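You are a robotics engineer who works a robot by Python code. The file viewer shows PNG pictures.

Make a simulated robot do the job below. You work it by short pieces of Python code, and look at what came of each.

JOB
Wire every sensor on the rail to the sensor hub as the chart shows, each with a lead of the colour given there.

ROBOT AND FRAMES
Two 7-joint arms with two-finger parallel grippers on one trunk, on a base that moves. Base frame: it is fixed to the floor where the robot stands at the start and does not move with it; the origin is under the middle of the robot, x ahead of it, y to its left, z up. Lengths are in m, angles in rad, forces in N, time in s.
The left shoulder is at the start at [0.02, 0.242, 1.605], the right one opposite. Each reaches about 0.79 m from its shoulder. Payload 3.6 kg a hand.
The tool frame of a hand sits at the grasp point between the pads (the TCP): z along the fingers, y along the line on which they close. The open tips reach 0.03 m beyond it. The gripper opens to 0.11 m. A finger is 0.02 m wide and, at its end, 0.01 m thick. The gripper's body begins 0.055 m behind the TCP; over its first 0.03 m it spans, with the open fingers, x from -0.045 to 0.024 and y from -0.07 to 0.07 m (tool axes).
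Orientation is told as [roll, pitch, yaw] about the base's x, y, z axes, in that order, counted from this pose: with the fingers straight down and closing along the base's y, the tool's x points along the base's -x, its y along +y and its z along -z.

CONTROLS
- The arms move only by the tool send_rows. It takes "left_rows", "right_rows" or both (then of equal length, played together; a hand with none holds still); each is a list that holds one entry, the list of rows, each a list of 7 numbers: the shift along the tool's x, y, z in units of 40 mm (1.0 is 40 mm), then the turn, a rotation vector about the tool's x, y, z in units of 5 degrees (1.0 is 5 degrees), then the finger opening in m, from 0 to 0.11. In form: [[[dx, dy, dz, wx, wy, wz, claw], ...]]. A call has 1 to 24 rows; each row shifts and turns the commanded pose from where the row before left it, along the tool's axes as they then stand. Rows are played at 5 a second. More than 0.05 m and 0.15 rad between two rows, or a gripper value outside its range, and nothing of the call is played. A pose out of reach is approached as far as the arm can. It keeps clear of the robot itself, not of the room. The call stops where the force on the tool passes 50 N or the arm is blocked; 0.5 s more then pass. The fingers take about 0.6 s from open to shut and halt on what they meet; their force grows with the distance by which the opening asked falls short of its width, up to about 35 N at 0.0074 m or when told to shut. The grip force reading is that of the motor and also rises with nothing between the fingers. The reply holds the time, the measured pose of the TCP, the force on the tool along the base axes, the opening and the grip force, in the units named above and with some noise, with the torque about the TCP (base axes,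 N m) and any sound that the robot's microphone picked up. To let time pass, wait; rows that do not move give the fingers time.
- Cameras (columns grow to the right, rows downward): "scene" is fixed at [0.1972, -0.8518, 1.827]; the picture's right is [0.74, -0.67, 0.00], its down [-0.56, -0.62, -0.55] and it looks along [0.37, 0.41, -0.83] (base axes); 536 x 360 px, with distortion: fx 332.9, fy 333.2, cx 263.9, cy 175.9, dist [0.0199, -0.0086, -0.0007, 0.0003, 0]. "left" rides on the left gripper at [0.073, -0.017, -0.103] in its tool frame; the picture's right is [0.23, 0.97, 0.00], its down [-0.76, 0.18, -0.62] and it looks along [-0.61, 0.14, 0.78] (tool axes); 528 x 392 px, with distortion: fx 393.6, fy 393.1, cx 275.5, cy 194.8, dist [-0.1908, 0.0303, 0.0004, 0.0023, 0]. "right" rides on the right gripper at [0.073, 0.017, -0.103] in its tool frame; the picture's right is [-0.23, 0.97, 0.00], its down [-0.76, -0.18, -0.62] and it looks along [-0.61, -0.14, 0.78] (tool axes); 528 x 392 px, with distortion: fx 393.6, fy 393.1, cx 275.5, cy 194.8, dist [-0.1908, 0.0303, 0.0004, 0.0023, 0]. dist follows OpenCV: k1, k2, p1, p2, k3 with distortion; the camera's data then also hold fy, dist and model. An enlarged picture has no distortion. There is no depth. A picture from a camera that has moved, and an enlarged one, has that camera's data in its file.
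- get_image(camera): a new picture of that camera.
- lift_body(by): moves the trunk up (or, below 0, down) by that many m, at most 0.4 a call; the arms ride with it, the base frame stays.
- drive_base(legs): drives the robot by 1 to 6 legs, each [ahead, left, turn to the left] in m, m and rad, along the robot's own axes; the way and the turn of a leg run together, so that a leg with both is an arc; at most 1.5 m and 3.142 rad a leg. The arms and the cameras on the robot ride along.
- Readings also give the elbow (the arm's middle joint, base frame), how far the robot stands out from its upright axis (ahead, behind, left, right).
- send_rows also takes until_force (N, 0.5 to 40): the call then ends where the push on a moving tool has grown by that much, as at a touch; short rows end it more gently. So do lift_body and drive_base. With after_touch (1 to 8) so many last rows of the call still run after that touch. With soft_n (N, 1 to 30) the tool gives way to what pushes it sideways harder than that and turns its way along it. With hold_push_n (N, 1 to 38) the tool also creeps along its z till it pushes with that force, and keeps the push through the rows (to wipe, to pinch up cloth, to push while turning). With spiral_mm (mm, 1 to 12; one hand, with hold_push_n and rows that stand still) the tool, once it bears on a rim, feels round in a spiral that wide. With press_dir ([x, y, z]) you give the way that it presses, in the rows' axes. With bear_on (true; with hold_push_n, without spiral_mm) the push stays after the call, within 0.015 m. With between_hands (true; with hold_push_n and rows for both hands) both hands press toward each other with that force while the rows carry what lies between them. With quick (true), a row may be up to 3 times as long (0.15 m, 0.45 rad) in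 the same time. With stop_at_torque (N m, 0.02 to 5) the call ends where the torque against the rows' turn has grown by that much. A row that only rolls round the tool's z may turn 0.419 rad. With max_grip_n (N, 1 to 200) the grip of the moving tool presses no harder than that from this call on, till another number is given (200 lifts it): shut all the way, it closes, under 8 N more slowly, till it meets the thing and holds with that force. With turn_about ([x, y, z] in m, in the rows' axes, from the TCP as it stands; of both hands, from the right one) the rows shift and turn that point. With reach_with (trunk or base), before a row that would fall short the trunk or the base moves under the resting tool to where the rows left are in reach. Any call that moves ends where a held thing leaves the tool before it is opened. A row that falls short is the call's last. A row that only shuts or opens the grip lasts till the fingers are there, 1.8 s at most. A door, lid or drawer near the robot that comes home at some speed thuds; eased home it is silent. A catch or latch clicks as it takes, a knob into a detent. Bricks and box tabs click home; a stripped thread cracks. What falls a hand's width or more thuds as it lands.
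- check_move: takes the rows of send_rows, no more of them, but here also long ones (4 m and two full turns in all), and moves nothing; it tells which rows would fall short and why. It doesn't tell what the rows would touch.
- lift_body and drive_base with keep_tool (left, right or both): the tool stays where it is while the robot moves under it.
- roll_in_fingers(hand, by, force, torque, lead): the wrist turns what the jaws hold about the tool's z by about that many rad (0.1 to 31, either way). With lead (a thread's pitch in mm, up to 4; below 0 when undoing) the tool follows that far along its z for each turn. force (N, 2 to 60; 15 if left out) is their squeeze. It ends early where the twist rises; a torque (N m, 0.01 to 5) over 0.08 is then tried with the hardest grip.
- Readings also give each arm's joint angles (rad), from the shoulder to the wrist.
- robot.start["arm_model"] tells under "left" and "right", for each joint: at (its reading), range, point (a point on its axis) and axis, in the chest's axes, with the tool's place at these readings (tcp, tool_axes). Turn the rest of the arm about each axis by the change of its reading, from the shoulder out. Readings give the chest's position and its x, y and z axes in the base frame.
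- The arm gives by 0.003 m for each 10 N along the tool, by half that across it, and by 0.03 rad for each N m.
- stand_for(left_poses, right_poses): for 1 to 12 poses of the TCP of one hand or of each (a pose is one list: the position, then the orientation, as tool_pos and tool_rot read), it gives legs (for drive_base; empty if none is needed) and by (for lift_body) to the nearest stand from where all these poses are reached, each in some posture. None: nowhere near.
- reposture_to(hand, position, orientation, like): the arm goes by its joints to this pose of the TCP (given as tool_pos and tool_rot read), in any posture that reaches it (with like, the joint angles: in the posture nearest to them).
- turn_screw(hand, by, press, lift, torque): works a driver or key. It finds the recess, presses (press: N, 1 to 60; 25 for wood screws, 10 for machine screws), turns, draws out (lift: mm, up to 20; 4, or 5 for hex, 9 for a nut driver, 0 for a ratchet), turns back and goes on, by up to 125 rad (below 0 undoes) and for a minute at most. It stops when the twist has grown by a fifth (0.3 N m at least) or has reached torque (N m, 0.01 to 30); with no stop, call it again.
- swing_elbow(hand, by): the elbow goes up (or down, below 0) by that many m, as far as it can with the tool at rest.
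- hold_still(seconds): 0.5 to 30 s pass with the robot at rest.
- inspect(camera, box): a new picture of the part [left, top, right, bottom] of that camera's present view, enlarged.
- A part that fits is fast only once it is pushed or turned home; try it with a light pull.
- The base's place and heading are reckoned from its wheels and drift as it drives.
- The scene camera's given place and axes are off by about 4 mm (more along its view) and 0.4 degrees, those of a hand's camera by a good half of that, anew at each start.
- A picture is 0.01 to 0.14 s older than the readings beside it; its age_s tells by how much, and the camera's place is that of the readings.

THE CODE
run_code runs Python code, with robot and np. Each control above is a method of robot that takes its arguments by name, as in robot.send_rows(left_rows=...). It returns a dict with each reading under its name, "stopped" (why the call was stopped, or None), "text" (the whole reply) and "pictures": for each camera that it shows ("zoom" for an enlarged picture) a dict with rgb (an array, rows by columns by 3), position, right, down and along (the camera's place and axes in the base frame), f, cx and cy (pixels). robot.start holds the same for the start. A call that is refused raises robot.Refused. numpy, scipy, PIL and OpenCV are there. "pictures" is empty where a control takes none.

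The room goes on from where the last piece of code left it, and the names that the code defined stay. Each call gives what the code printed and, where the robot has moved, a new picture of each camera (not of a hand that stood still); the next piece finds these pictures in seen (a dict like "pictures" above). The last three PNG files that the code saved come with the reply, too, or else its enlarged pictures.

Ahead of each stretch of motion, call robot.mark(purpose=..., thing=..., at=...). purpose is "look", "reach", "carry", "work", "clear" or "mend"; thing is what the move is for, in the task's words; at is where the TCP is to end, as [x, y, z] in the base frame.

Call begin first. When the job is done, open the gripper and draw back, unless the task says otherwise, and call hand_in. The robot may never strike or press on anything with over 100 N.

Request:
begin()

```text
The code runs in /workdir/runs/start0.
clock: 0.0
left_tool_pos: [0.2835, 0.0265, 1.1134]
left_tool_rot: [0.0, -0.001, -0.001]
left_wrist_force: [0.2, -0.4, 0.0]
left_wrist_torque: [-0.02, 0.03, -0.03]
left_finger_gap: 0.1099
left_grasp_force: 0.1
left_joint angles: [0.058, -0.038, -0.688, 1.63, 0.723, -2.098, 1.407]
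left_elbow: [0.0583, 0.2118, 1.2973]
right_tool_pos: [0.1663, -0.5662, 1.2809]
right_tool_rot: [0.0, -0.002, -0.001]
right_wrist_force: [0.2, -0.4, 0.1]
right_wrist_torque: [-0.02, -0.02, 0.0]
right_finger_gap: 0.1101
right_grasp_force: 0.1
right_joint angles: [-0.766, 0.785, 0.869, 1.974, 1.782, -2.126, 0.506]
right_elbow: [-0.1106, -0.4779, 1.4438]
trunk travel left (down, up): [-0.718, 0.045]
robot x, y, heading: [0.001, 0.0006, -0.003]
stands out: [0.334, 0.27, 0.304, 0.637]
chest position: [0.0, 0.0009, 1.6045]
chest axes: [[1.0, 0.0, -0.0008], [0.0, 1.0, 0.0002], [0.0008, -0.0002, 1.0]]
at 0 s; pictures: scene, right, left
```

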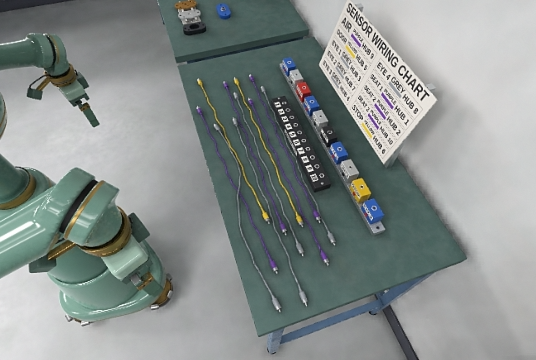

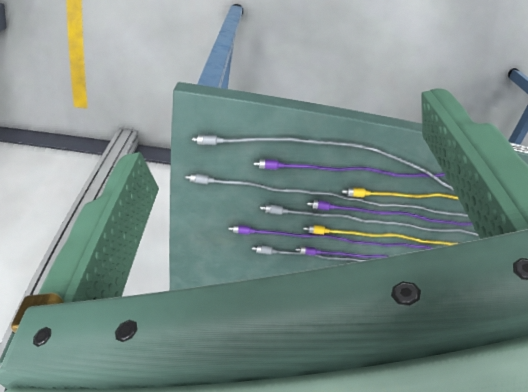

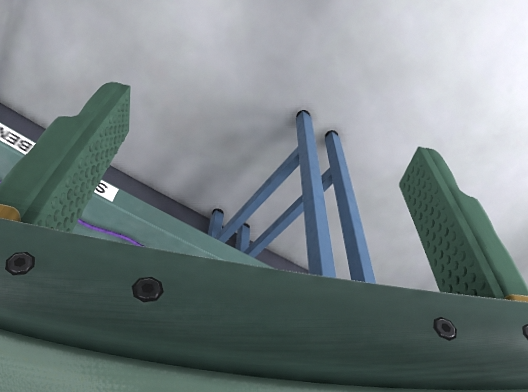

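```python
print(robot.start.keys())
for k,v in robot.start['pictures'].items():
    print(k,{a:b for a,b in v.items() if a!='rgb'})
import cv2
from PIL import Image
r=robot.inspect(camera='scene',box=[310,0,445,170]); Image.fromarray(r['pictures']['zoom']['rgb']).save('a.png'); print(r['text']); print(r['pictures']['zoom']['rgb'].shape)
r=robot.inspect(camera='scene',box=[255,50,345,150]); Image.fromarray(r['pictures']['zoom']['rgb']).save('b.png')
r=robot.inspect(camera='scene',box=[295,135,395,240]); Image.fromarray(r['pictures']['zoom']['rgb']).save('c.png')
print(robot.start['arm_model'])
```

```text
dict_keys(['stopped', 'text', 'clock', 'left_tool_pos', 'left_tool_rot', 'left_wrist_force', 'left_wrist_torque', 'left_finger_gap', 'left_grasp_force', 'left_joint angles', 'left_elbow', 'right_tool_pos', 'right_tool_rot', 'right_wrist_force', 'right_wrist_torque', 'right_finger_gap', 'right_grasp_force', 'right_joint angles', 'right_elbow', 'trunk travel left (down, up)', 'robot x, y, heading', 'stands out', 'chest position', 'chest axes', 'pictures', 'arm_model'])
scene {'position': array([ 0.1972, -0.8518,  1.827 ]), 'right': array([ 0.7432, -0.6691,  0.    ]), 'down': array([-0.5586, -0.6205, -0.5505]), 'along': array([ 0.3683,  0.4091, -0.8348]), 'f': 332.9, 'cx': 263.9, 'cy': 175.9, 'fy': 333.2, 'dist': array([ 0.0199, -0.0086, -0.0007,  0.0003,  0.    ]), 'model': 'radial', 'age_s': 0.086}
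right {'position': array([ 0.0951, -0.549 ,  1.3858]), 'right': array([ 2.266e-01,  9.740e-01, -5.000e-04]), 'down': array([ 0.7612, -0.1768,  0.6239]), 'along': array([ 0.6076, -0.1418, -0.7815]), 'f': 393.6, 'cx': 275.5, 'cy': 194.8, 'fy': 393.1, 'dist': array([-0.1908,  0.0303,  0.0004,  0.0023,  0.    ]), 'model': 'radial', 'age_s': 0.027}
left {'position': array([0.2107, 0.01  , 1.2165]), 'right': array([-0.2275,  0.9738, -0.001 ]), 'down': array([0.7615, 0.1784, 0.6231]), 'along': array([ 0.6069,  0.141 , -0.7821]), 'f': 393.6, 'cx': 275.5, 'cy': 194.8, 'fy': 393.1, 'dist': array([-0.1908,  0.0303,  0.0004,  0.0023,  0.    ]), 'model': 'radial', 'age_s': 0.021}
2.12 times; it has an f, cx and cy of its own
(357, 536, 3)
{'left': {'at': [0.0569, -0.03927, -0.68853, 1.62979, 0.72169, -2.09841, 1.40639], 'range': [[-1.15192, 2.96706], [-0.40143, 2.56563], [-2.56563, 2.56563], [0.03491, 2.51327], [-2.86234, 2.86234], [-2.86234, 2.86234], [-3.00197, 3.00197]], 'point': [[0.0198, 0.1741, 0.0002], [0.0198, 0.2421, 0.0002], [0.0251, 0.2384, -0.0932], [0.06, 0.2113, -0.309], [0.1335, 0.1508, -0.3262], [0.2833, 0.0272, -0.3011], [0.2833, 0.0272, -0.3561]], 'axis': [[0.0, -1.0, 0.0002], [0.9984, 0.0, 0.057], [-0.057, 0.0395, 0.9976], [-0.6361, -0.7716, -0.0058], [-0.7648, 0.6314, -0.1278], [-0.8545, -0.1417, 0.4997], [-0.0005, 0.0001, 1.0]], 'slides': [False, False, False, False, False, False, False], 'tcp': [0.2834, 0.0271, -0.4911], 'tool_axes': [[-1.0, -0.0001, -0.0005], [-0.0001, 1.0, -0.0001], [0.0005, -0.0001, -1.0]]}, 'right': {'at': [-0.7662, 0.7847, 0.86882, 1.97327, 1.78181, -2.12494, 0.50632], 'range': [[-1.15192, 2.96706], [-0.40143, 2.56563], [-2.56563, 2.56563], [0.03491, 2.51327], [-2.86234, 2.86234], [-2.86234, 2.86234], [-3.00197, 3.00197]], 'point': [[0.0198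, -0.1733, 0.0003], [0.0198, -0.2413, 0.0003], [-0.0261, -0.3075, -0.0474], [-0.1088, -0.4776, -0.1605], [-0.0235, -0.523, -0.1614], [0.1654, -0.5661, -0.1329], [0.1655, -0.5662, -0.1879]], 'axis': [[0.0, -1.0, 0.0002], [-0.7206, 0.0002, 0.6933], [-0.4906, -0.7067, -0.5098], [-0.2339, -0.4568, 0.8583], [0.9645, -0.2203, 0.1456], [0.4211, -0.7571, -0.4995], [0.0011, -0.0002, -1.0]], 'slides': [False, False, False, False, False, False, False], 'tcp': [0.1656, -0.5662, -0.3229], 'tool_axes': [[-1.0, -0.0008, -0.0011], [-0.0008, 1.0, -0.0002], [0.0011, -0.0002, -1.0]]}}
at 0 s; pictures: a.png, b.png, c.png
```

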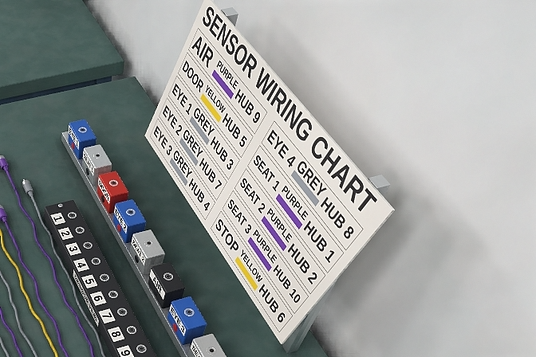

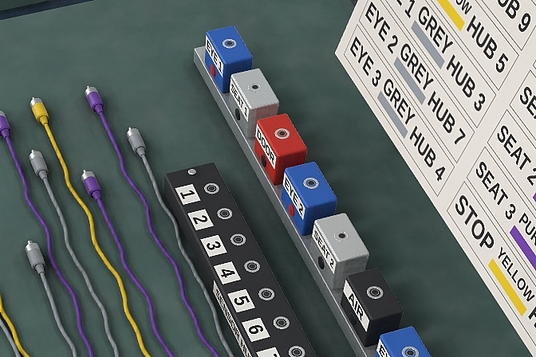

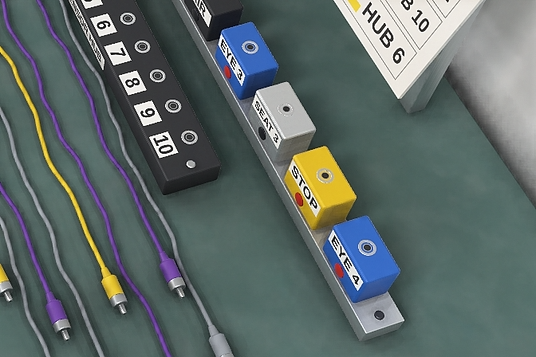

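```python
def zoom(cam,box,name=None):
    r=robot.inspect(camera=cam,box=box); p=r['pictures']['zoom']
    if name: Image.fromarray(p['rgb']).save(name)
    return p
Z={}
Z['a']=zoom('scene',[185,65,280,135],'a.png')
Z['b']=zoom('scene',[250,200,345,265],'b.png')
Z['c']=zoom('scene',[250,250,345,320],'c.png')
print({a:b for a,b in Z['a'].items() if a!='rgb'})
```

```text
{'position': array([ 0.1972, -0.8518,  1.827 ]), 'right': array([ 0.7432, -0.6691,  0.    ]), 'down': array([-0.5586, -0.6205, -0.5505]), 'along': array([ 0.3683,  0.4091, -0.8348]), 'f': 1708.7, 'cx': 428.6, 'cy': 566.8, 'age_s': 0.086}
at 0 s; pictures: a.png, b.png, c.png
```

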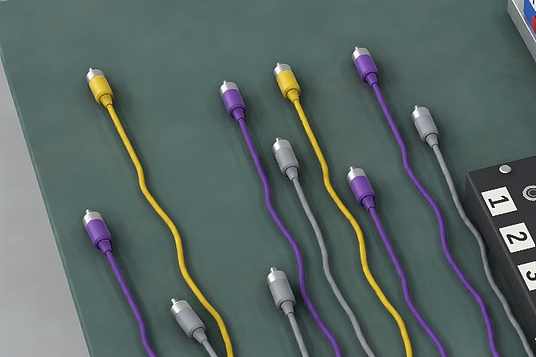

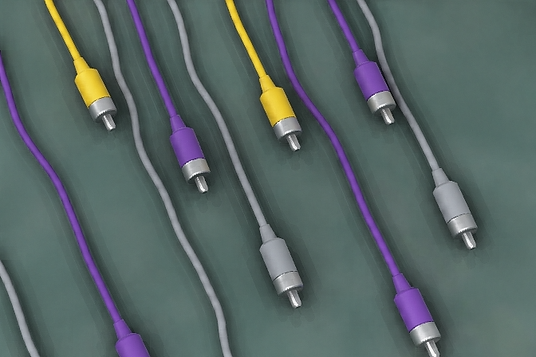

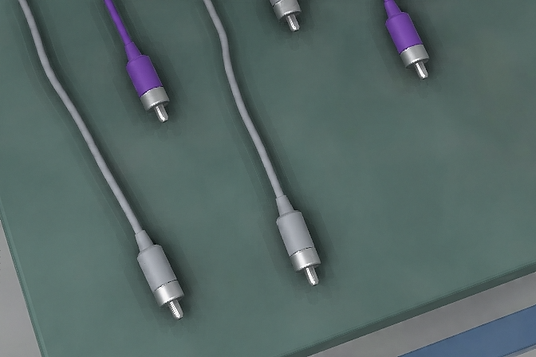

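```python
Z['ra']=zoom('right',[180,120,300,200],'a.png')
Z['rb']=zoom('right',[220,180,380,270],'b.png')
Z['all']=zoom('scene',[170,50,420,330],'c.png')
```

```text
at 0 s; pictures: a.png, b.png, c.png
```

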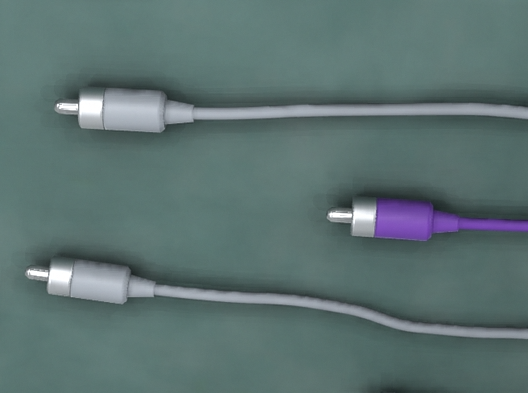

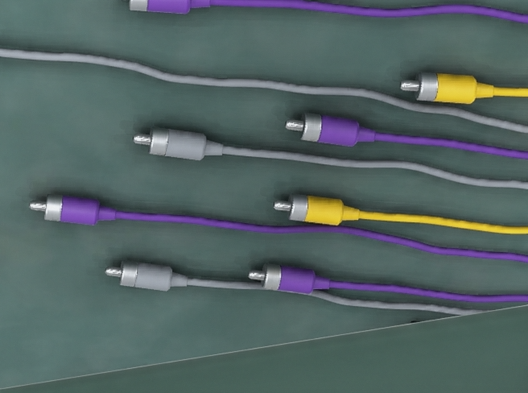

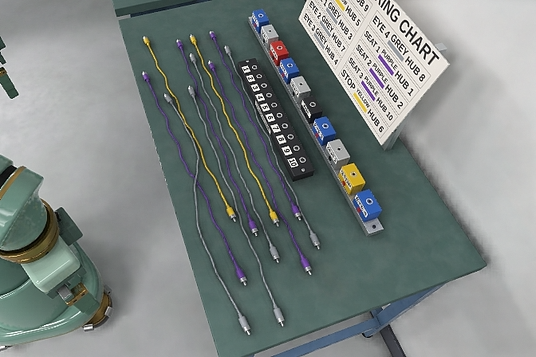

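```python
from scipy.spatial.transform import Rotation as Rot
from scipy.optimize import least_squares
np.set_printoptions(precision=4,suppress=True,linewidth=160)
def Kd(p):
    K=np.array([[p['f'],0,p['cx']],[0,p.get('fy',p['f']),p['cy']],[0,0,1.]])
    d=np.array(p.get('dist',np.zeros(5)),float)
    return K,d
def Rc(p):
    M=np.stack([p['right'],p['down'],p['along']],1)
    U,S,Vt=np.linalg.svd(M); return U@Vt
def ray(p,uv):
    K,d=Kd(p)
    n=cv2.undistortPointsIter(np.array([[uv]],float),K,d,None,None,(3,50,1e-9))[0,0]
    v=Rc(p)@np.array([n[0],n[1],1]); return np.array(p['position'],float),v/np.linalg.norm(v)
def proj(p,X):
    K,d=Kd(p); X=np.atleast_2d(np.array(X,float))
    Y=(X-p['position'])@Rc(p)
    x=Y[:,0]/Y[:,2]; y=Y[:,1]/Y[:,2]; r2=x*x+y*y
    k=1+d[0]*r2+d[1]*r2*r2+d[4]*r2**3
    xd=x*k+2*d[2]*x*y+d[3]*(r2+2*x*x); yd=y*k+d[2]*(r2+2*y*y)+2*d[3]*x*y
    return np.stack([K[0,0]*xd+K[0,2],K[1,1]*yd+K[1,2]],1)
def onz(p,uv,z):
    o,v=ray(p,uv); return o+v*(z-o[2])/v[2]
def tri(obs):
    A=np.zeros((3,3));b=np.zeros(3);rs=[]
    for p,uv in obs:
        o,v=ray(p,uv);M=np.eye(3)-np.outer(v,v);A+=M;b+=M@o;rs.append((o,M))
    X=np.linalg.solve(A,b); return X,[round(float(np.linalg.norm(M@(X-o))),4) for o,M in rs]
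for a,b in [(('c',(179,316)),('ra',(56,107))),(('c',(164,120)),('ra',(327,216))),(('c',(314,283)),('ra',(26,273))),(('c',(424,76)),('rb',(30,206))),(('b',(297,305)),('rb',(134,139))),(('b',(204,191)),('rb',(286,125))),(('b',(112,128)),('rb',(401,86))),(('b',(297,149)),('rb',(274,206))),(('b',(472,247)),('rb',(106,271))),(('b',(391,123)),('rb',(249,274)))]:
    print(tri([(Z[a[0]],a[1]),(Z[b[0]],b[1])]))
```

```text
(array([ 0.3569, -0.7399,  0.8774]), [0.0013, 0.0013])
(array([ 0.4207, -0.6601,  0.8797]), [0.0005, 0.0005])
(array([ 0.4214, -0.7759,  0.8767]), [0.001, 0.001])
(array([ 0.5479, -0.7403,  0.876 ]), [0.0002, 0.0002])
(array([ 0.5131, -0.6722,  0.8773]), [0.0004, 0.0004])
(array([ 0.5209, -0.5925,  0.8787]), [0.0009, 0.0009])
(array([ 0.5081, -0.531 ,  0.88  ]), [0.0014, 0.0014])
(array([ 0.5779, -0.6091,  0.8772]), [0.0011, 0.0011])
(array([ 0.6084, -0.7132,  0.8749]), [0.0007, 0.0007])
(array([ 0.6302, -0.6332,  0.8747]), [0.0013, 0.0013])
at 0 s; pictures: none, as the robot has not moved
```

```python
def tiles(cam='scene',x0=170,x1=420,y0=40,y1=340,w=90,h=60):
    T=[]
    for y in range(y0,y1,h-6):
        for x in range(x0,x1,w-6):
            T.append(zoom(cam,[x,y,min(x+w,536),min(y+h,360)]))
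    return T
def ortho(T,z,xr,yr,res=0.001):
    # picture: up = +x, left = +y
    xs=np.arange(xr[1],xr[0],-res); ys=np.arange(yr[1],yr[0],-res)
    X,Y=np.meshgrid(xs,ys,indexing='ij'); P=np.stack([X.ravel(),Y.ravel(),np.full(X.size,z)],1)
    out=np.zeros(X.shape+(3,),np.uint8)
    for p in T:
        uv=proj(p,P).astype(np.float32).reshape(X.shape+(2,))
        H,W=p['rgb'].shape[:2]
        m=(uv[...,0]>=1)&(uv[...,0]<W-2)&(uv[...,1]>=1)&(uv[...,1]<H-2)&(((P-p['position'])@p['along']).reshape(X.shape)>0)
        if m.any():
            im=cv2.remap(p['rgb'],uv[...,0],uv[...,1],cv2.INTER_LINEAR); out[m]=im[m]
    return out
def grid(im,xr,yr,res,step=0.05):
    im=im.copy()
    for x in np.arange(np.ceil(xr[0]/step)*step,xr[1],step):
        r=int(round((xr[1]-x)/res)); cv2.line(im,(0,r),(12,r),(255,255,0),1); cv2.putText(im,'%.2f'%x,(14,r+4),0,0.4,(255,255,0),1)
        for y in np.arange(np.ceil(yr[0]/step)*step,yr[1],step):
            c=int(round((yr[1]-y)/res)); cv2.drawMarker(im,(c,r),(255,120,0),cv2.MARKER_CROSS,5,1)
    for y in np.arange(np.ceil(yr[0]/step)*step,yr[1],step):
        c=int(round((yr[1]-y)/res)); cv2.line(im,(c,0),(c,12),(255,255,0),1); cv2.putText(im,'%.2f'%y,(c-18,24),0,0.4,(255,255,0),1)
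    return im
T0=tiles()
xr=(0.28,1.0);yr=(-0.85,0.25)
o=ortho(T0,0.877,xr,yr,0.001)
Image.fromarray(grid(o,xr,yr,0.001)).save('a.png')
```

```text
at 0 s; pictures: a.png
```

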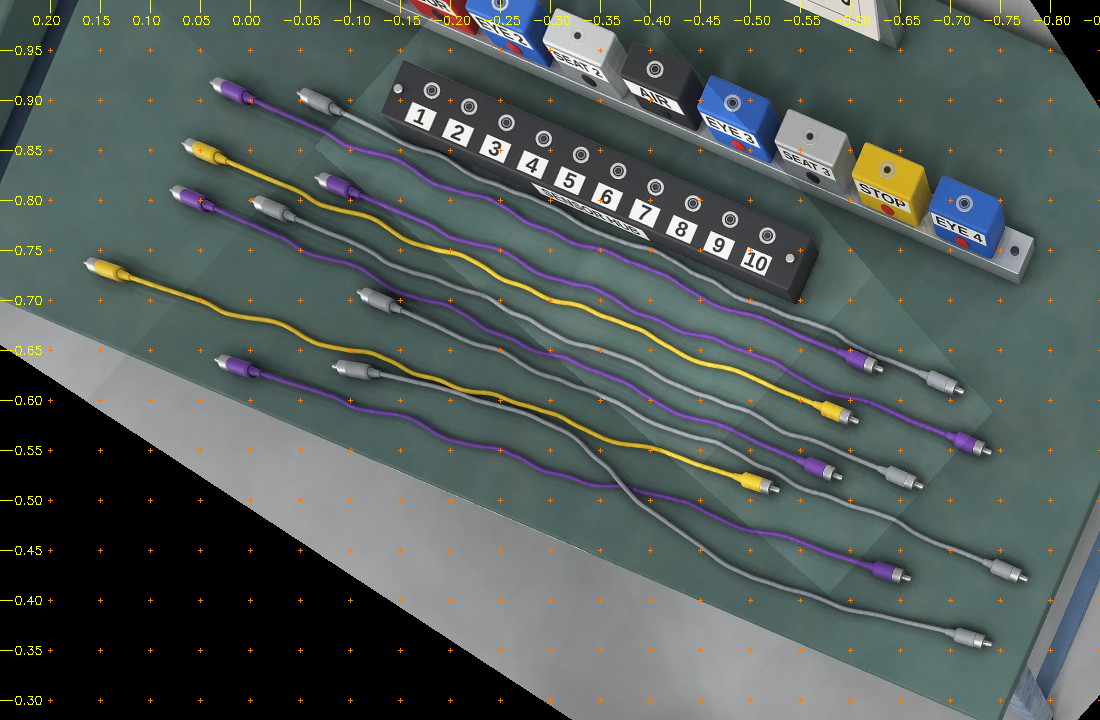

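```python
def up(p,s=2): return cv2.resize(p['rgb'],None,fx=s,fy=s,interpolation=cv2.INTER_CUBIC)
Z['s1']=zoom('scene',[265,55,355,115]); Z['s2']=zoom('scene',[275,110,365,170]); Z['s3']=zoom('scene',[300,165,400,238])
Image.fromarray(up(Z['s1'])).save('a.png');Image.fromarray(up(Z['s2'])).save('b.png');Image.fromarray(up(Z['s3'])).save('c.png')
```

```text
at 0 s; pictures: a.png, b.png, c.png
```

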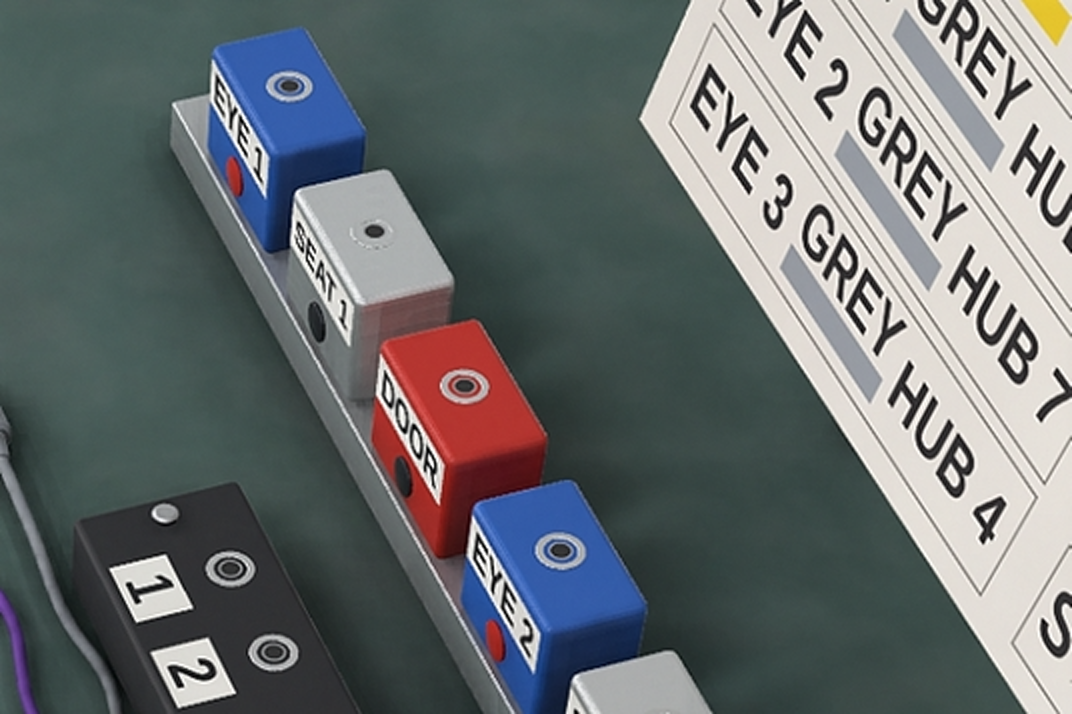

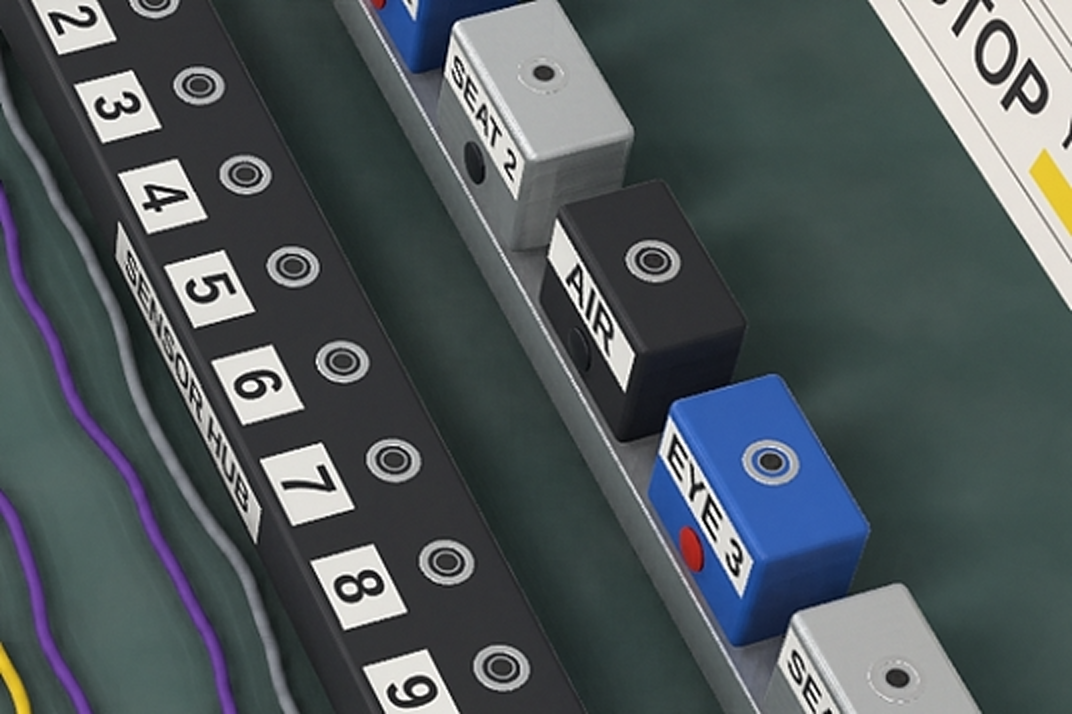

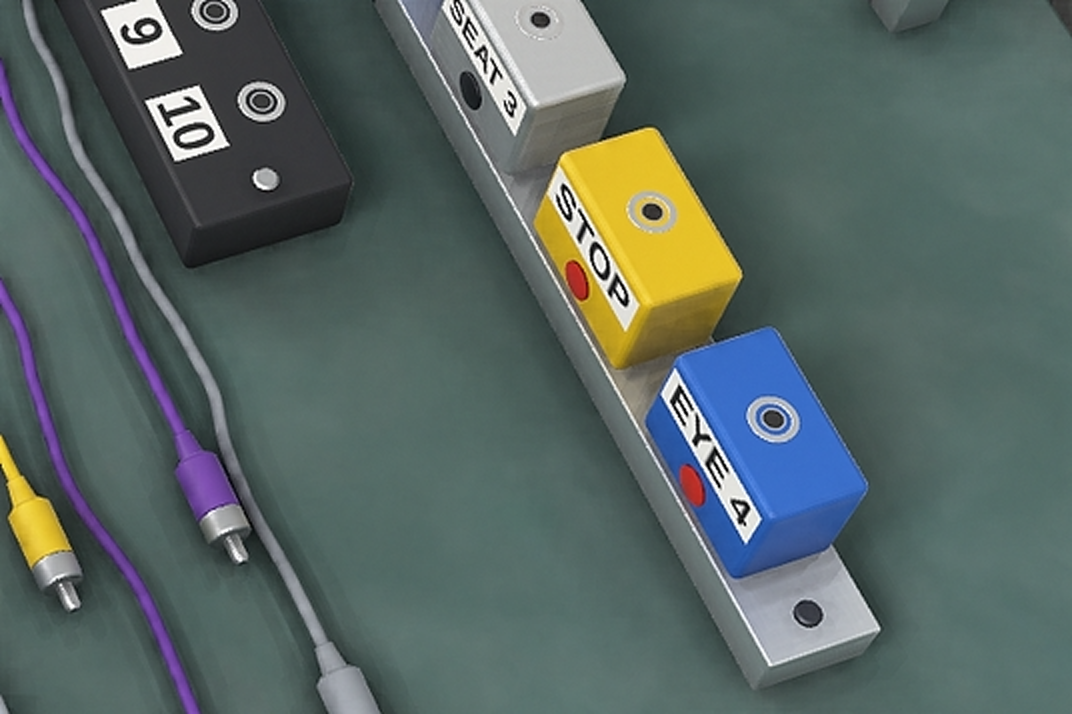

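```python
Image.fromarray(up(zoom('scene',[315,10,400,115]))).save('a.png')
Image.fromarray(up(zoom('scene',[350,60,440,170]))).save('b.png')
Image.fromarray(up(zoom('scene',[0,20,400,360]))).save('c.png')
```

```text
at 0 s; pictures: a.png, b.png, c.png
```

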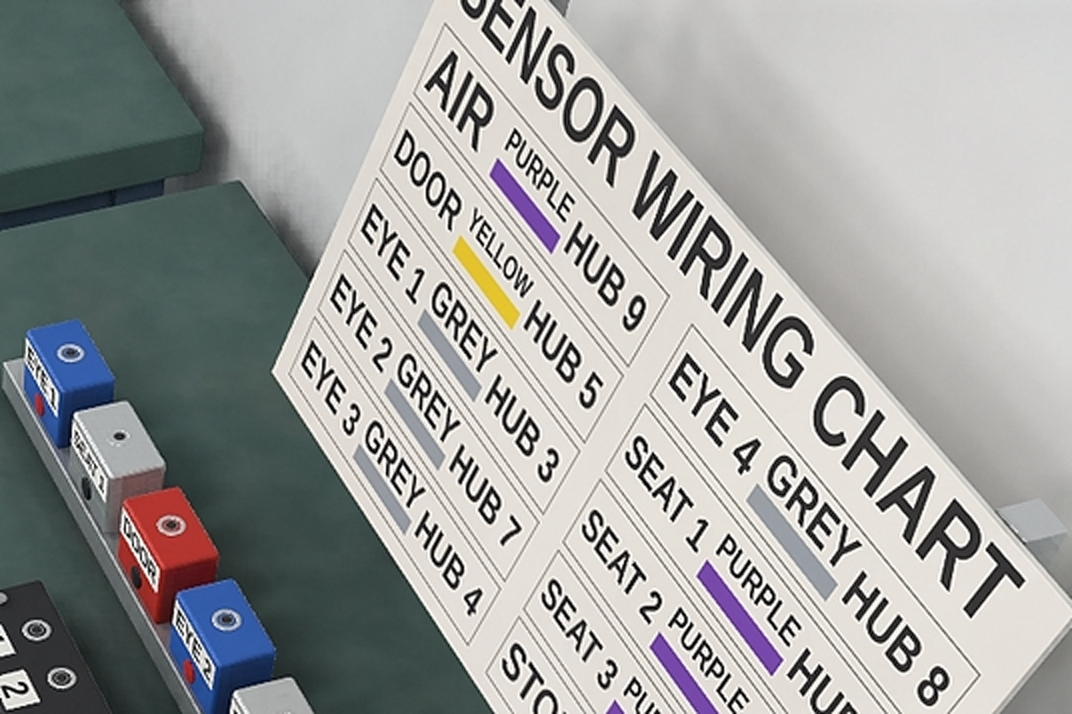

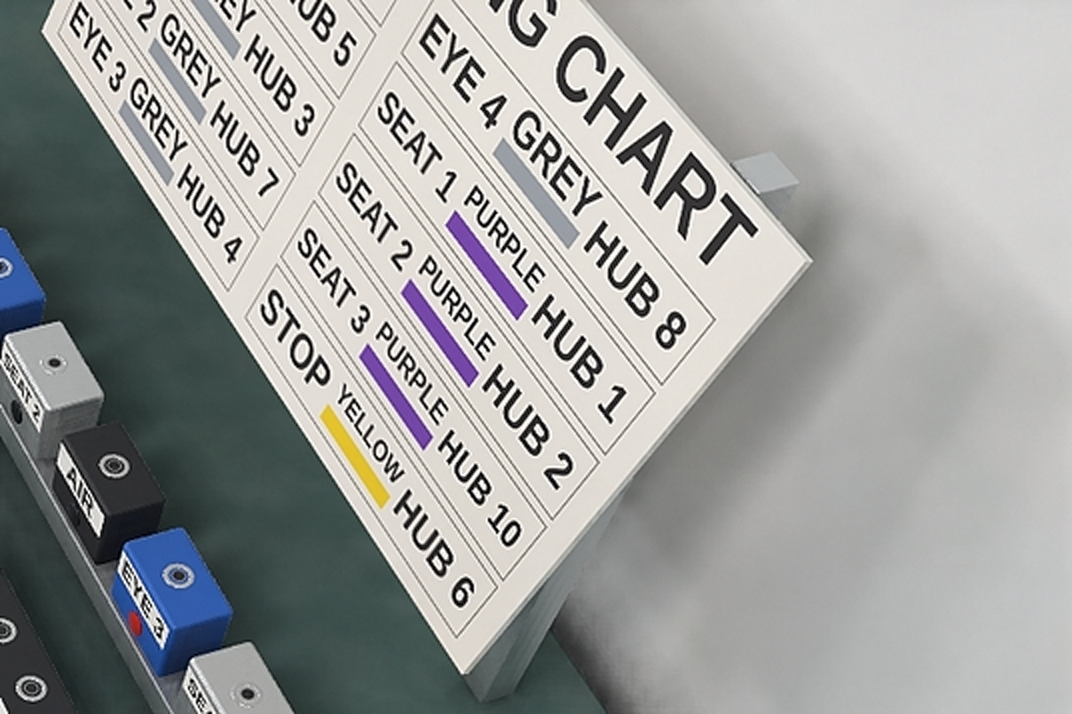

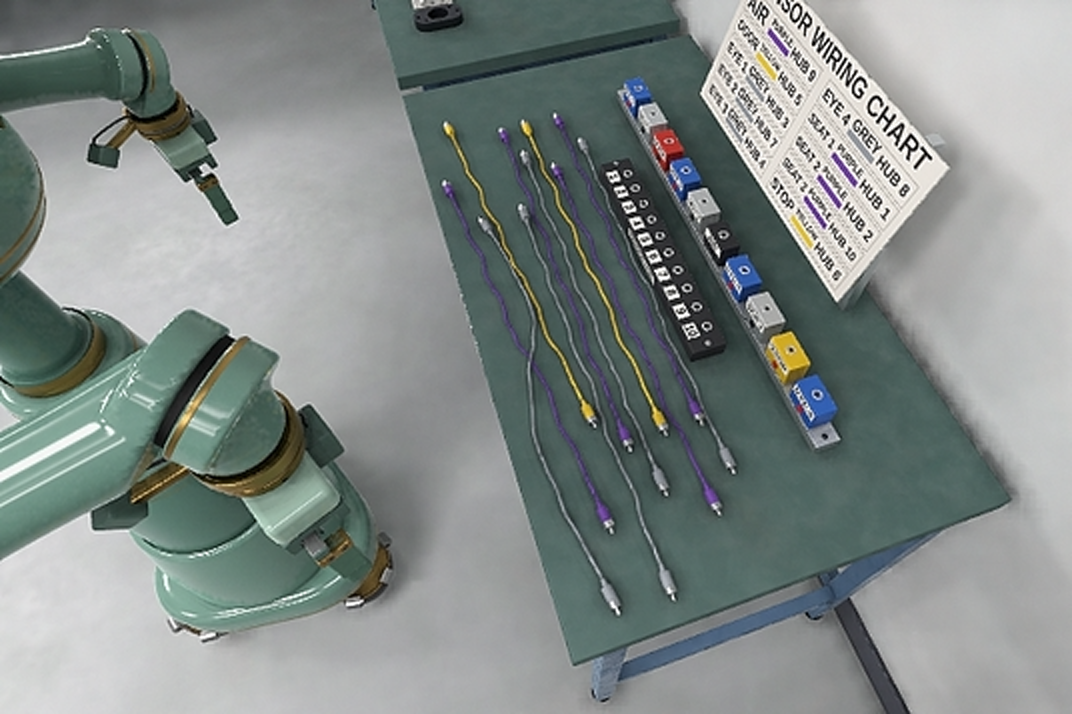

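```python
def h2(uv): return ((uv[0]+0.5)/2-0.5,(uv[1]+0.5)/2-0.5)
def height(p,bot,top,z0):
    B=onz(p,h2(bot),z0); o,v=ray(p,h2(top))
    t=((B[:2]-o[:2])@v[:2])/(v[:2]@v[:2]); return B,(o+t*v)
zt=0.870
print('hub',height(Z['s3'],(190,268),(197,230),zt),height(Z['s3'],(341,222),(353,182),zt))
print('rail',height(Z['s3'],(757,688),(768,667),zt),height(Z['s3'],(868,651),(881,629),zt))
B,Tt=height(Z['s3'],(757,688),(768,667),zt)
print('sens',height(Z['s3'],(733,578),(775,520),Tt[2]),height(Z['s3'],(619,369),(652,306),Tt[2]))
sc=robot.start['pictures']['scene']
for uv in [(258.5,336),(467,258),(177,64),(308,39)]: print(onz(sc,uv,zt))
g=zoom('scene',[30,30,130,135]); 
im=up(g)
Rl=np.diag([-1,1,-1.]); P=np.array(robot.start['left_tool_pos'])
for q in [(0,0,0),(0,0.055,0.03),(0,-0.055,0.03),(0.073,-0.017,-0.103),(0,0,-0.055),(0,0,-0.135),(0,0,-0.19),(-0.045,-0.07,-0.055),(0.024,-0.07,-0.055)]:
    uv=proj(g,P+Rl@np.array(q))[0]*2+0.5; cv2.circle(im,tuple(int(a) for a in uv),4,(255,0,0),-1)
Image.fromarray(im).save('a.png')
Image.fromarray(up(zoom('scene',[20,160,180,290]))).save('b.png')
```

```text
hub (array([ 0.7008, -0.5443,  0.87  ]), array([ 0.7004, -0.5437,  0.8945])) (array([ 0.7526, -0.5664,  0.87  ]), array([ 0.7525, -0.5662,  0.8957]))
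rail (array([ 0.7212, -0.7686,  0.87  ]), array([ 0.7211, -0.7679,  0.8851])) (array([ 0.7574, -0.7843,  0.87  ]), array([ 0.7573, -0.7836,  0.8856]))
sens (array([ 0.7372, -0.7417,  0.8851]), array([ 0.7375, -0.7432,  0.928 ])) (array([ 0.7693, -0.6697,  0.8851]), array([ 0.7695, -0.6703,  0.927 ]))
[ 0.2745 -0.7448  0.87  ]
[ 0.8699 -0.9981  0.87  ]
[0.7293 0.3111 0.87  ]
[1.2879 0.0503 0.87  ]
at 0 s; pictures: a.png, b.png
```

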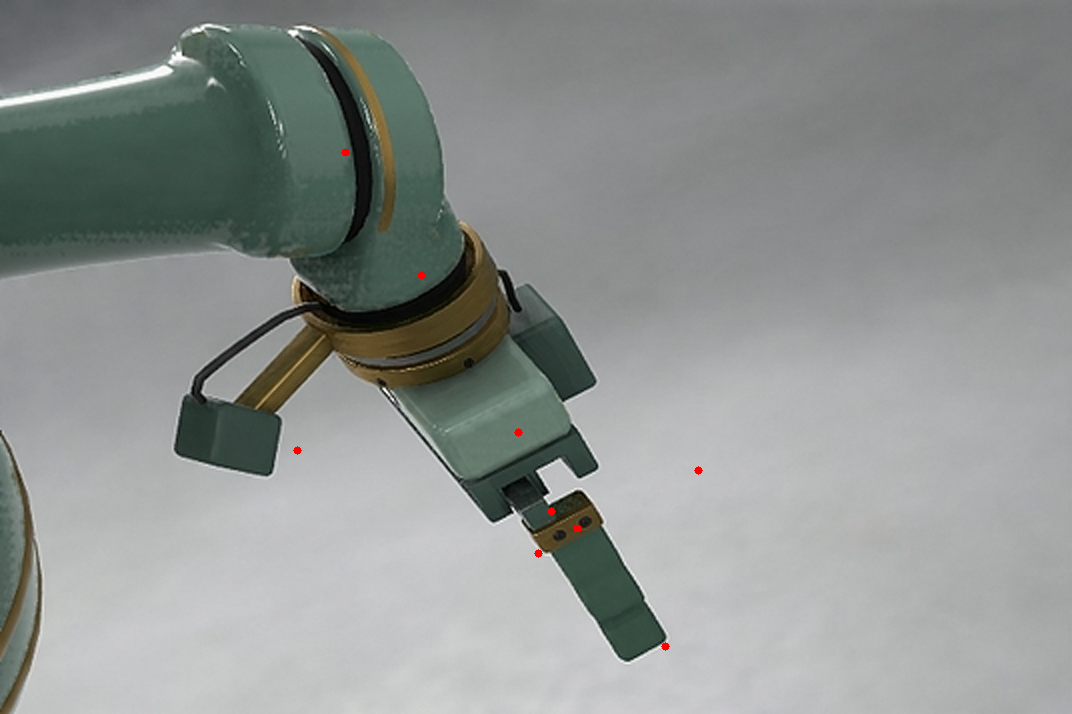

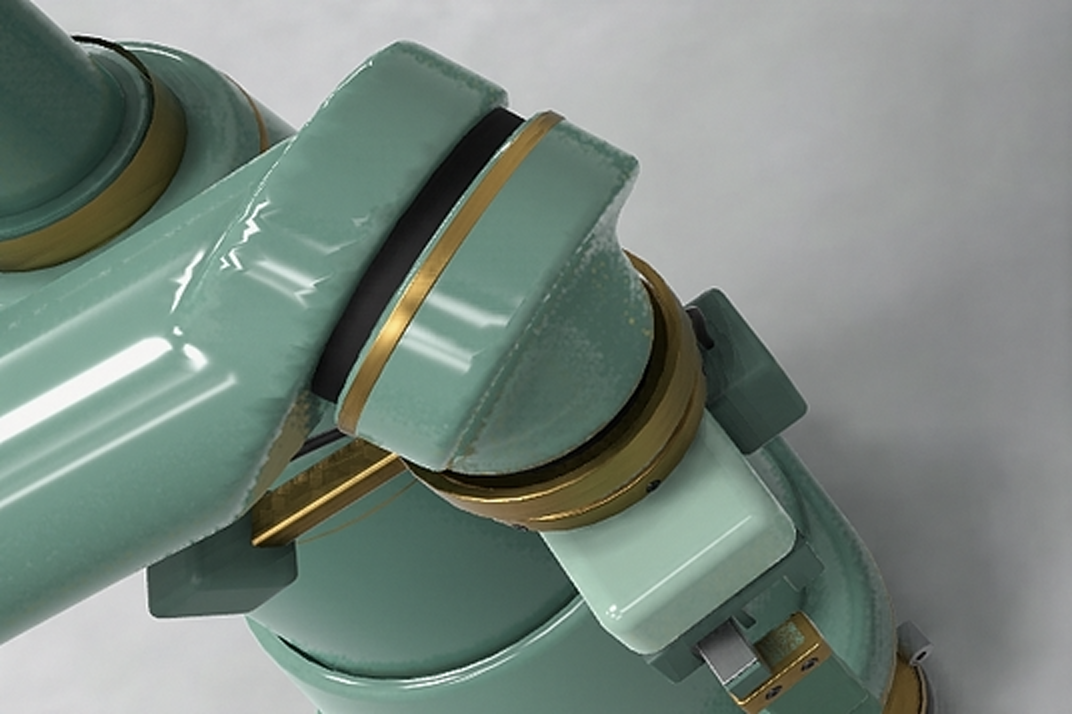

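```python
sens_px=[('s1',(289,86)),('s1',(373,231)),('s1',(464,386)),('s1',(561,551)),('s2',(542,72)),('s2',(652,260)),('s2',(772,462)),('s3',(540,19)),('s3',(652,212)),('s3',(773,419))]
hub_px=[('s1',(230,568)),('s1',(273,652)),('s2',(199,85)),('s2',(245,174)),('s2',(293,266)),('s2',(342,361)),('s2',(393,460)),('s2',(446,562)),('s2',(501,667)),('s3',(261,102))]
S0=np.array([onz(Z[k],h2(uv),0.928) for k,uv in sens_px]); H0=np.array([onz(Z[k],h2(uv),0.895) for k,uv in hub_px])
d=S0[0]-S0[-1]; print(np.degrees(np.arctan2(d[0],d[1]))); d=H0[0]-H0[-1]; print(np.degrees(np.arctan2(d[0],d[1])))
TH=-np.radians(23.2)
RT=Rot.from_euler('z',TH).as_matrix()
def toT(X): return np.array(X)@RT
def toB(X): return np.array(X)@RT.T
print(toT(S0));print(toT(H0))
print(toT([[0.2745,-0.7448,0.87],[0.8699,-0.9981,0.87],[0.7293,0.3111,0.87]]))
def orthoT(T,z,xr,yr,res=0.001):
    xs=np.arange(xr[1],xr[0],-res); ys=np.arange(yr[1],yr[0],-res)
    X,Y=np.meshgrid(xs,ys,indexing='ij'); P=toB(np.stack([X.ravel(),Y.ravel(),np.full(X.size,z)],1))
    out=np.zeros(X.shape+(3,),np.uint8)
    for p in T:
        uv=proj(p,P).astype(np.float32).reshape(X.shape+(2,))
        H,W=p['rgb'].shape[:2]
        Yc=(P-p['position'])@Rc(p)
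        ok=((Yc[:,2]>0)&(np.hypot(Yc[:,0],Yc[:,1])<1.3*Yc[:,2])).reshape(X.shape)
        m=(uv[...,0]>=1)&(uv[...,0]<W-2)&(uv[...,1]>=1)&(uv[...,1]<H-2)&ok
        if m.any():
            im=cv2.remap(p['rgb'],uv[...,0],uv[...,1],cv2.INTER_LINEAR); out[m]=im[m]
    return out
xr=(0.5,1.1);yr=(-0.62,0.5)
Image.fromarray(grid(orthoT(T0,0.877,xr,yr,0.001),xr,yr,0.001)).save('a.png')
# chart
cz=zoom('scene',[350,60,440,170]); print('post foot',toT(onz(cz,h2((483,700)),0.87)))
```

```text
23.41031545252853
23.42615470609676
[[ 0.9898  0.3577  0.928 ]
 [ 0.9893  0.2777  0.928 ]
 [ 0.9892  0.1973  0.928 ]
 [ 0.9891  0.1169  0.928 ]
 [ 0.9886  0.0377  0.928 ]
 [ 0.9883 -0.0423  0.928 ]
 [ 0.9886 -0.1226  0.928 ]
 [ 0.9879 -0.2021  0.928 ]
 [ 0.9874 -0.2822  0.928 ]
 [ 0.9872 -0.3616  0.928 ]]
[[ 0.9005  0.1749  0.895 ]
 [ 0.9002  0.1349  0.895 ]
 [ 0.9003  0.095   0.895 ]
 [ 0.9001  0.0552  0.895 ]
 [ 0.9001  0.0154  0.895 ]
 [ 0.8999 -0.0243  0.895 ]
 [ 0.8996 -0.0643  0.895 ]
 [ 0.8996 -0.1041  0.895 ]
 [ 0.8996 -0.1436  0.895 ]
 [ 0.899  -0.184   0.895 ]]
[[ 0.5457 -0.5764  0.87  ]
 [ 1.1927 -0.5747  0.87  ]
 [ 0.5478  0.5732  0.87  ]]
post foot [ 1.1361 -0.2137  0.87  ]
at 0 s; pictures: a.png
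```

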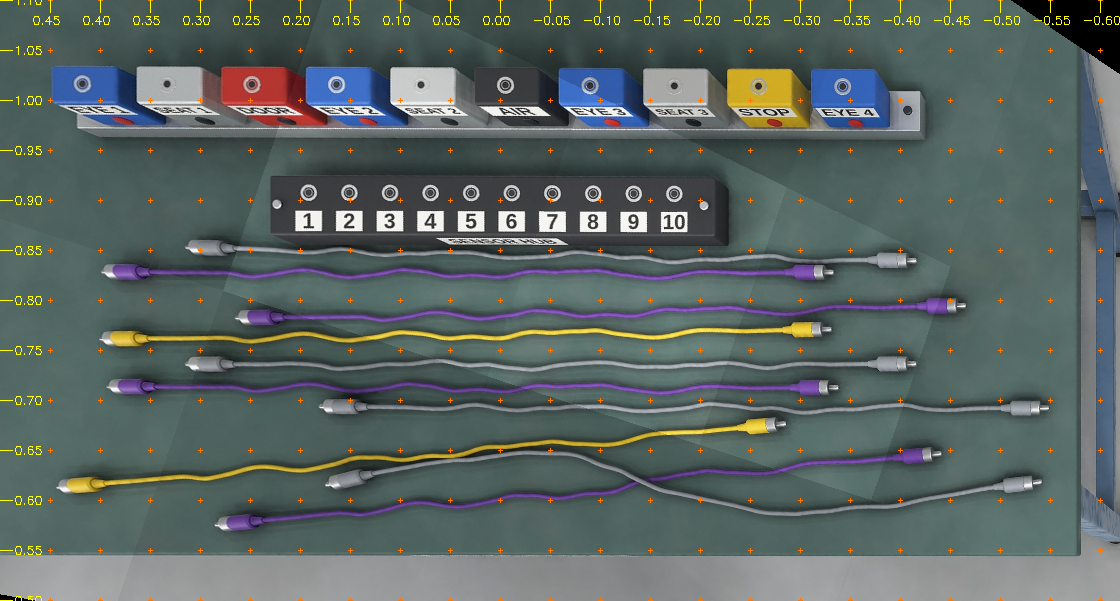

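```python
TH=-np.radians(23.4); RT=Rot.from_euler('z',TH).as_matrix()
AM=robot.start['arm_model']
R0=np.diag([-1.,1,-1])
def rpy2R(r): return Rot.from_euler('xyz',r).as_matrix()@R0
def R2rpy(R): return Rot.from_matrix(R@R0.T).as_euler('xyz')
def rv(a,t):
    K=np.array([[0,-a[2],a[1]],[a[2],0,-a[0]],[-a[1],a[0],0]]); return np.eye(3)+np.sin(t)*K+(1-np.cos(t))*K@K
MOD={}
for h in AM:
    m=AM[h]; ax=np.array(m['axis']); ax/=np.linalg.norm(ax,axis=1)[:,None]
    U,S,Vt=np.linalg.svd(np.array(m['tool_axes']).T)
    MOD[h]=dict(at=np.array(m['at']),rng=np.array(m['range']),pt=np.array(m['point']),ax=ax,tcp=np.array(m['tcp']),R=U@Vt)
def fk(h,q):
    m=MOD[h]; R=np.eye(3); t=np.zeros(3); pts=[];axs=[]
    for i in range(7):
        pts.append(R@m['pt'][i]+t); axs.append(R@m['ax'][i])
        Ri=rv(m['ax'][i],q[i]-m['at'][i]); t=t+R@(m['pt'][i]-Ri@m['pt'][i]); R=R@Ri
    return R@m['tcp']+t,R@m['R'],np.array(pts),np.array(axs)
def ik(h,p,R,q0,it=60,cen=0.05):
    m=MOD[h]; q=np.array(q0,float); mid=m['rng'].mean(1); half=(m['rng'][:,1]-m['rng'][:,0])/2
    for k in range(it):
        P,Q,pts,axs=fk(h,q)
        e=np.r_[p-P,0.3*Rot.from_matrix(R@Q.T).as_rotvec()]
        J=np.vstack([np.cross(axs,P-pts).T,0.3*axs.T])
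        Jp=J.T@np.linalg.inv(J@J.T+1e-4*np.eye(6))
        s=(q-mid)/half
        dq=Jp@e+(np.eye(7)-Jp@J)@(-cen*s**5*4)*(k<it-5)
        n=np.abs(dq).max(); 
        if n>0.3: dq*=0.3/n
        q=np.clip(q+dq,m['rng'][:,0],m['rng'][:,1])
    P,Q,pts,axs=fk(h,q)
    return q,np.linalg.norm(p-P)+0.3*np.linalg.norm(Rot.from_matrix(R@Q.T).as_rotvec()),pts
BETA=np.radians(45); GZ=0.022
def toolR(a,side,beta=None):
    # a: pin direction; side: unit vector square to a, on the camera's side
    beta=BETA if beta is None else beta
    a=np.array(a,float);a/=np.linalg.norm(a); s=np.array(side,float); s-=a*(s@a); s/=np.linalg.norm(s)
    z=np.cos(beta)*a-np.sin(beta)*s; x=np.sin(beta)*a+np.cos(beta)*s
    return np.stack([x,np.cross(z,x),z],1)
def graspR(yaw): return toolR([np.cos(yaw),np.sin(yaw),0],[0,0,1])
def insR(yaw): return toolR([0,0,-1],[-np.cos(yaw),-np.sin(yaw),0])
def pose6(G,R):
    Rb=RT@R; return list(toB(G)-GZ*Rb[:,2])+list(R2rpy(Rb))
d=np.radians
Lg=[(0.853,0.29),(0.828,0.375),(0.693,0.157),(0.615,0.42),(0.577,0.26),(0.62,0.15)]
Rg=[(0.84,-0.39),(0.794,-0.44),(0.692,-0.522),(0.675,-0.26),(0.617,-0.515),(0.828,-0.305)]
Li=[(0.988,0.358,0.95),(0.988,-0.042,0.95),(0.9,0.135,0.913),(0.9,-0.184,0.913)]
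Ri=[(0.988,-0.362,0.95),(0.988,0.038,0.95),(0.9,0.175,0.913),(0.9,-0.144,0.913)]
LP=[pose6((u,v,0.878),graspR(d(90))) for u,v in Lg]+[pose6(g,insR(d(-25))) for g in Li]
RP=[pose6((u,v,0.878),graspR(d(-90))) for u,v in Rg]+[pose6(g,insR(d(25))) for g in Ri]
r=robot.stand_for(left_poses=[[float(a) for a in p] for p in LP],right_poses=[[float(a) for a in p] for p in RP]); print(r)
Image.fromarray(up(zoom('scene',[0,100,190,340]))).save('a.png')
for h in MOD:
    P,Q,pts,axs=fk(h,MOD[h]['at']); w=P-0.19*Q[:,2]
    print(max(np.linalg.norm((lambda f:f[0]-0.19*f[1][:,2])(fk(h,np.r_[MOD[h]['at'][:3],e,MOD[h]['at'][4:]]))-pts[1]) for e in np.linspace(0.035,1,30)))
    print([(round(e,2),round(np.linalg.norm((lambda f:f[0]-0.19*f[1][:,2])(fk(h,np.r_[MOD[h]['at'][:3],e,MOD[h]['at'][4:]]))-pts[1]),3)) for e in np.linspace(0.035,2.5,8)])
```

```text
{'stopped': None, 'text': 'legs: None\nby: None', 'legs': None, 'by': None, 'pictures': {}}
0.6028846265801412
[(np.float64(0.04), np.float64(0.601)), (np.float64(0.39), np.float64(0.6)), (np.float64(0.74), np.float64(0.581)), (np.float64(1.09), np.float64(0.543)), (np.float64(1.44), np.float64(0.489)), (np.float64(1.8), np.float64(0.42)), (np.float64(2.15), np.float64(0.338)), (np.float64(2.5), np.float64(0.246))]
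0.6028738522938186
[(np.float64(0.04), np.float64(0.601)), (np.float64(0.39), np.float64(0.6)), (np.float64(0.74), np.float64(0.581)), (np.float64(1.09), np.float64(0.543)), (np.float64(1.44), np.float64(0.489)), (np.float64(1.8), np.float64(0.42)), (np.float64(2.15), np.float64(0.338)), (np.float64(2.5), np.float64(0.246))]
at 0 s; pictures: scene, a.png
```

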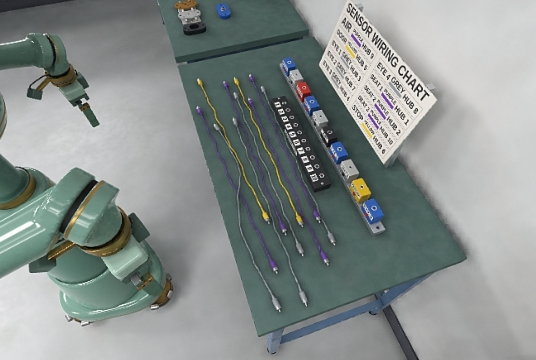

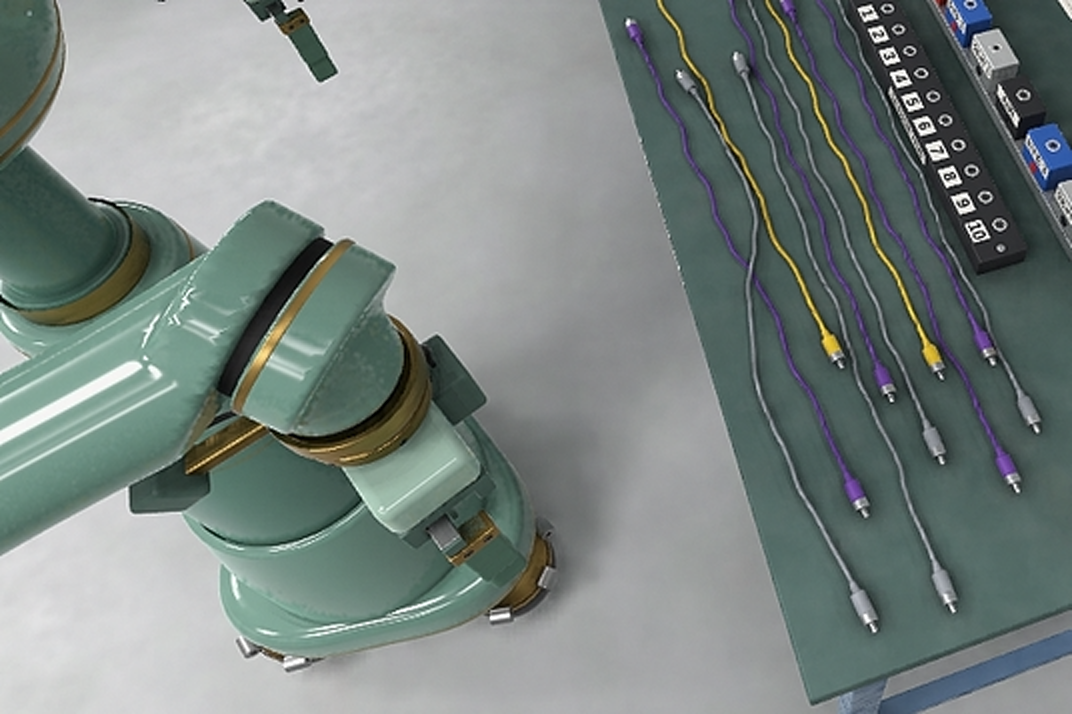

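```python
fl=lambda P:[[float(a) for a in p] for p in P]
for i,p in enumerate(LP):
    r=robot.stand_for(left_poses=fl([p])); print('L',i,r['legs'],r['by'])
for i,p in enumerate(RP):
    r=robot.stand_for(right_poses=fl([p])); print('R',i,r['legs'],r['by'])
r=robot.stand_for(left_poses=fl([LP[0],LP[6]]),right_poses=fl([RP[0],RP[8]])); print(r['text'])
r=robot.stand_for(left_poses=fl(LP)); print(r['text'])
r=robot.stand_for(right_poses=fl(RP)); print(r['text'])
```

```text
L 0 [[0.375, -0.3, 0.0]] -0.4
L 1 [[0.375, -0.225, 0.0]] -0.4
L 2 [[0.225, -0.15, 0.0]] -0.5
L 3 [[0.075, -0.075, 0.0]] -0.6
L 4 [[0.075, -0.075, 0.0]] -0.6
L 5 [[0.15, -0.15, 0.0]] -0.5
L 6 [[0.45, -0.075, 0.0]] -0.4
L 7 [[0.3, -0.375, 0.0]] -0.4
L 8 [[0.3, -0.075, 0.0]] -0.5
L 9 [[0.3, -0.3, 0.0]] -0.4
R 0 [[0.225, -0.075, 0.0]] -0.4
R 1 [[0.075, -0.075, 0.0]] -0.6
R 2 [[0.075, -0.075, 0.0]] -0.5
R 3 [[0.075, 0.0, 0.0]] -0.4
R 4 [] -0.5
R 5 [[0.15, -0.075, 0.0]] -0.5
R 6 [[0.225, -0.225, 0.0]] -0.3
R 7 [[0.3, -0.075, 0.0]] -0.3
R 8 [[0.225, 0.0, 0.0]] -0.4
R 9 [[0.075, -0.075, 0.0]] -0.5
legs: [[0.375, -0.15, 0.0], [0.0, 0.0, -0.262]]
by: -0.4
legs: [[0.375, -0.3, 0.0], [0.0, 0.0, -0.524]]
by: -0.3
legs: [[0.3, -0.075, 0.0]]
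by: -0.4
at 0 s; pictures: scene
```

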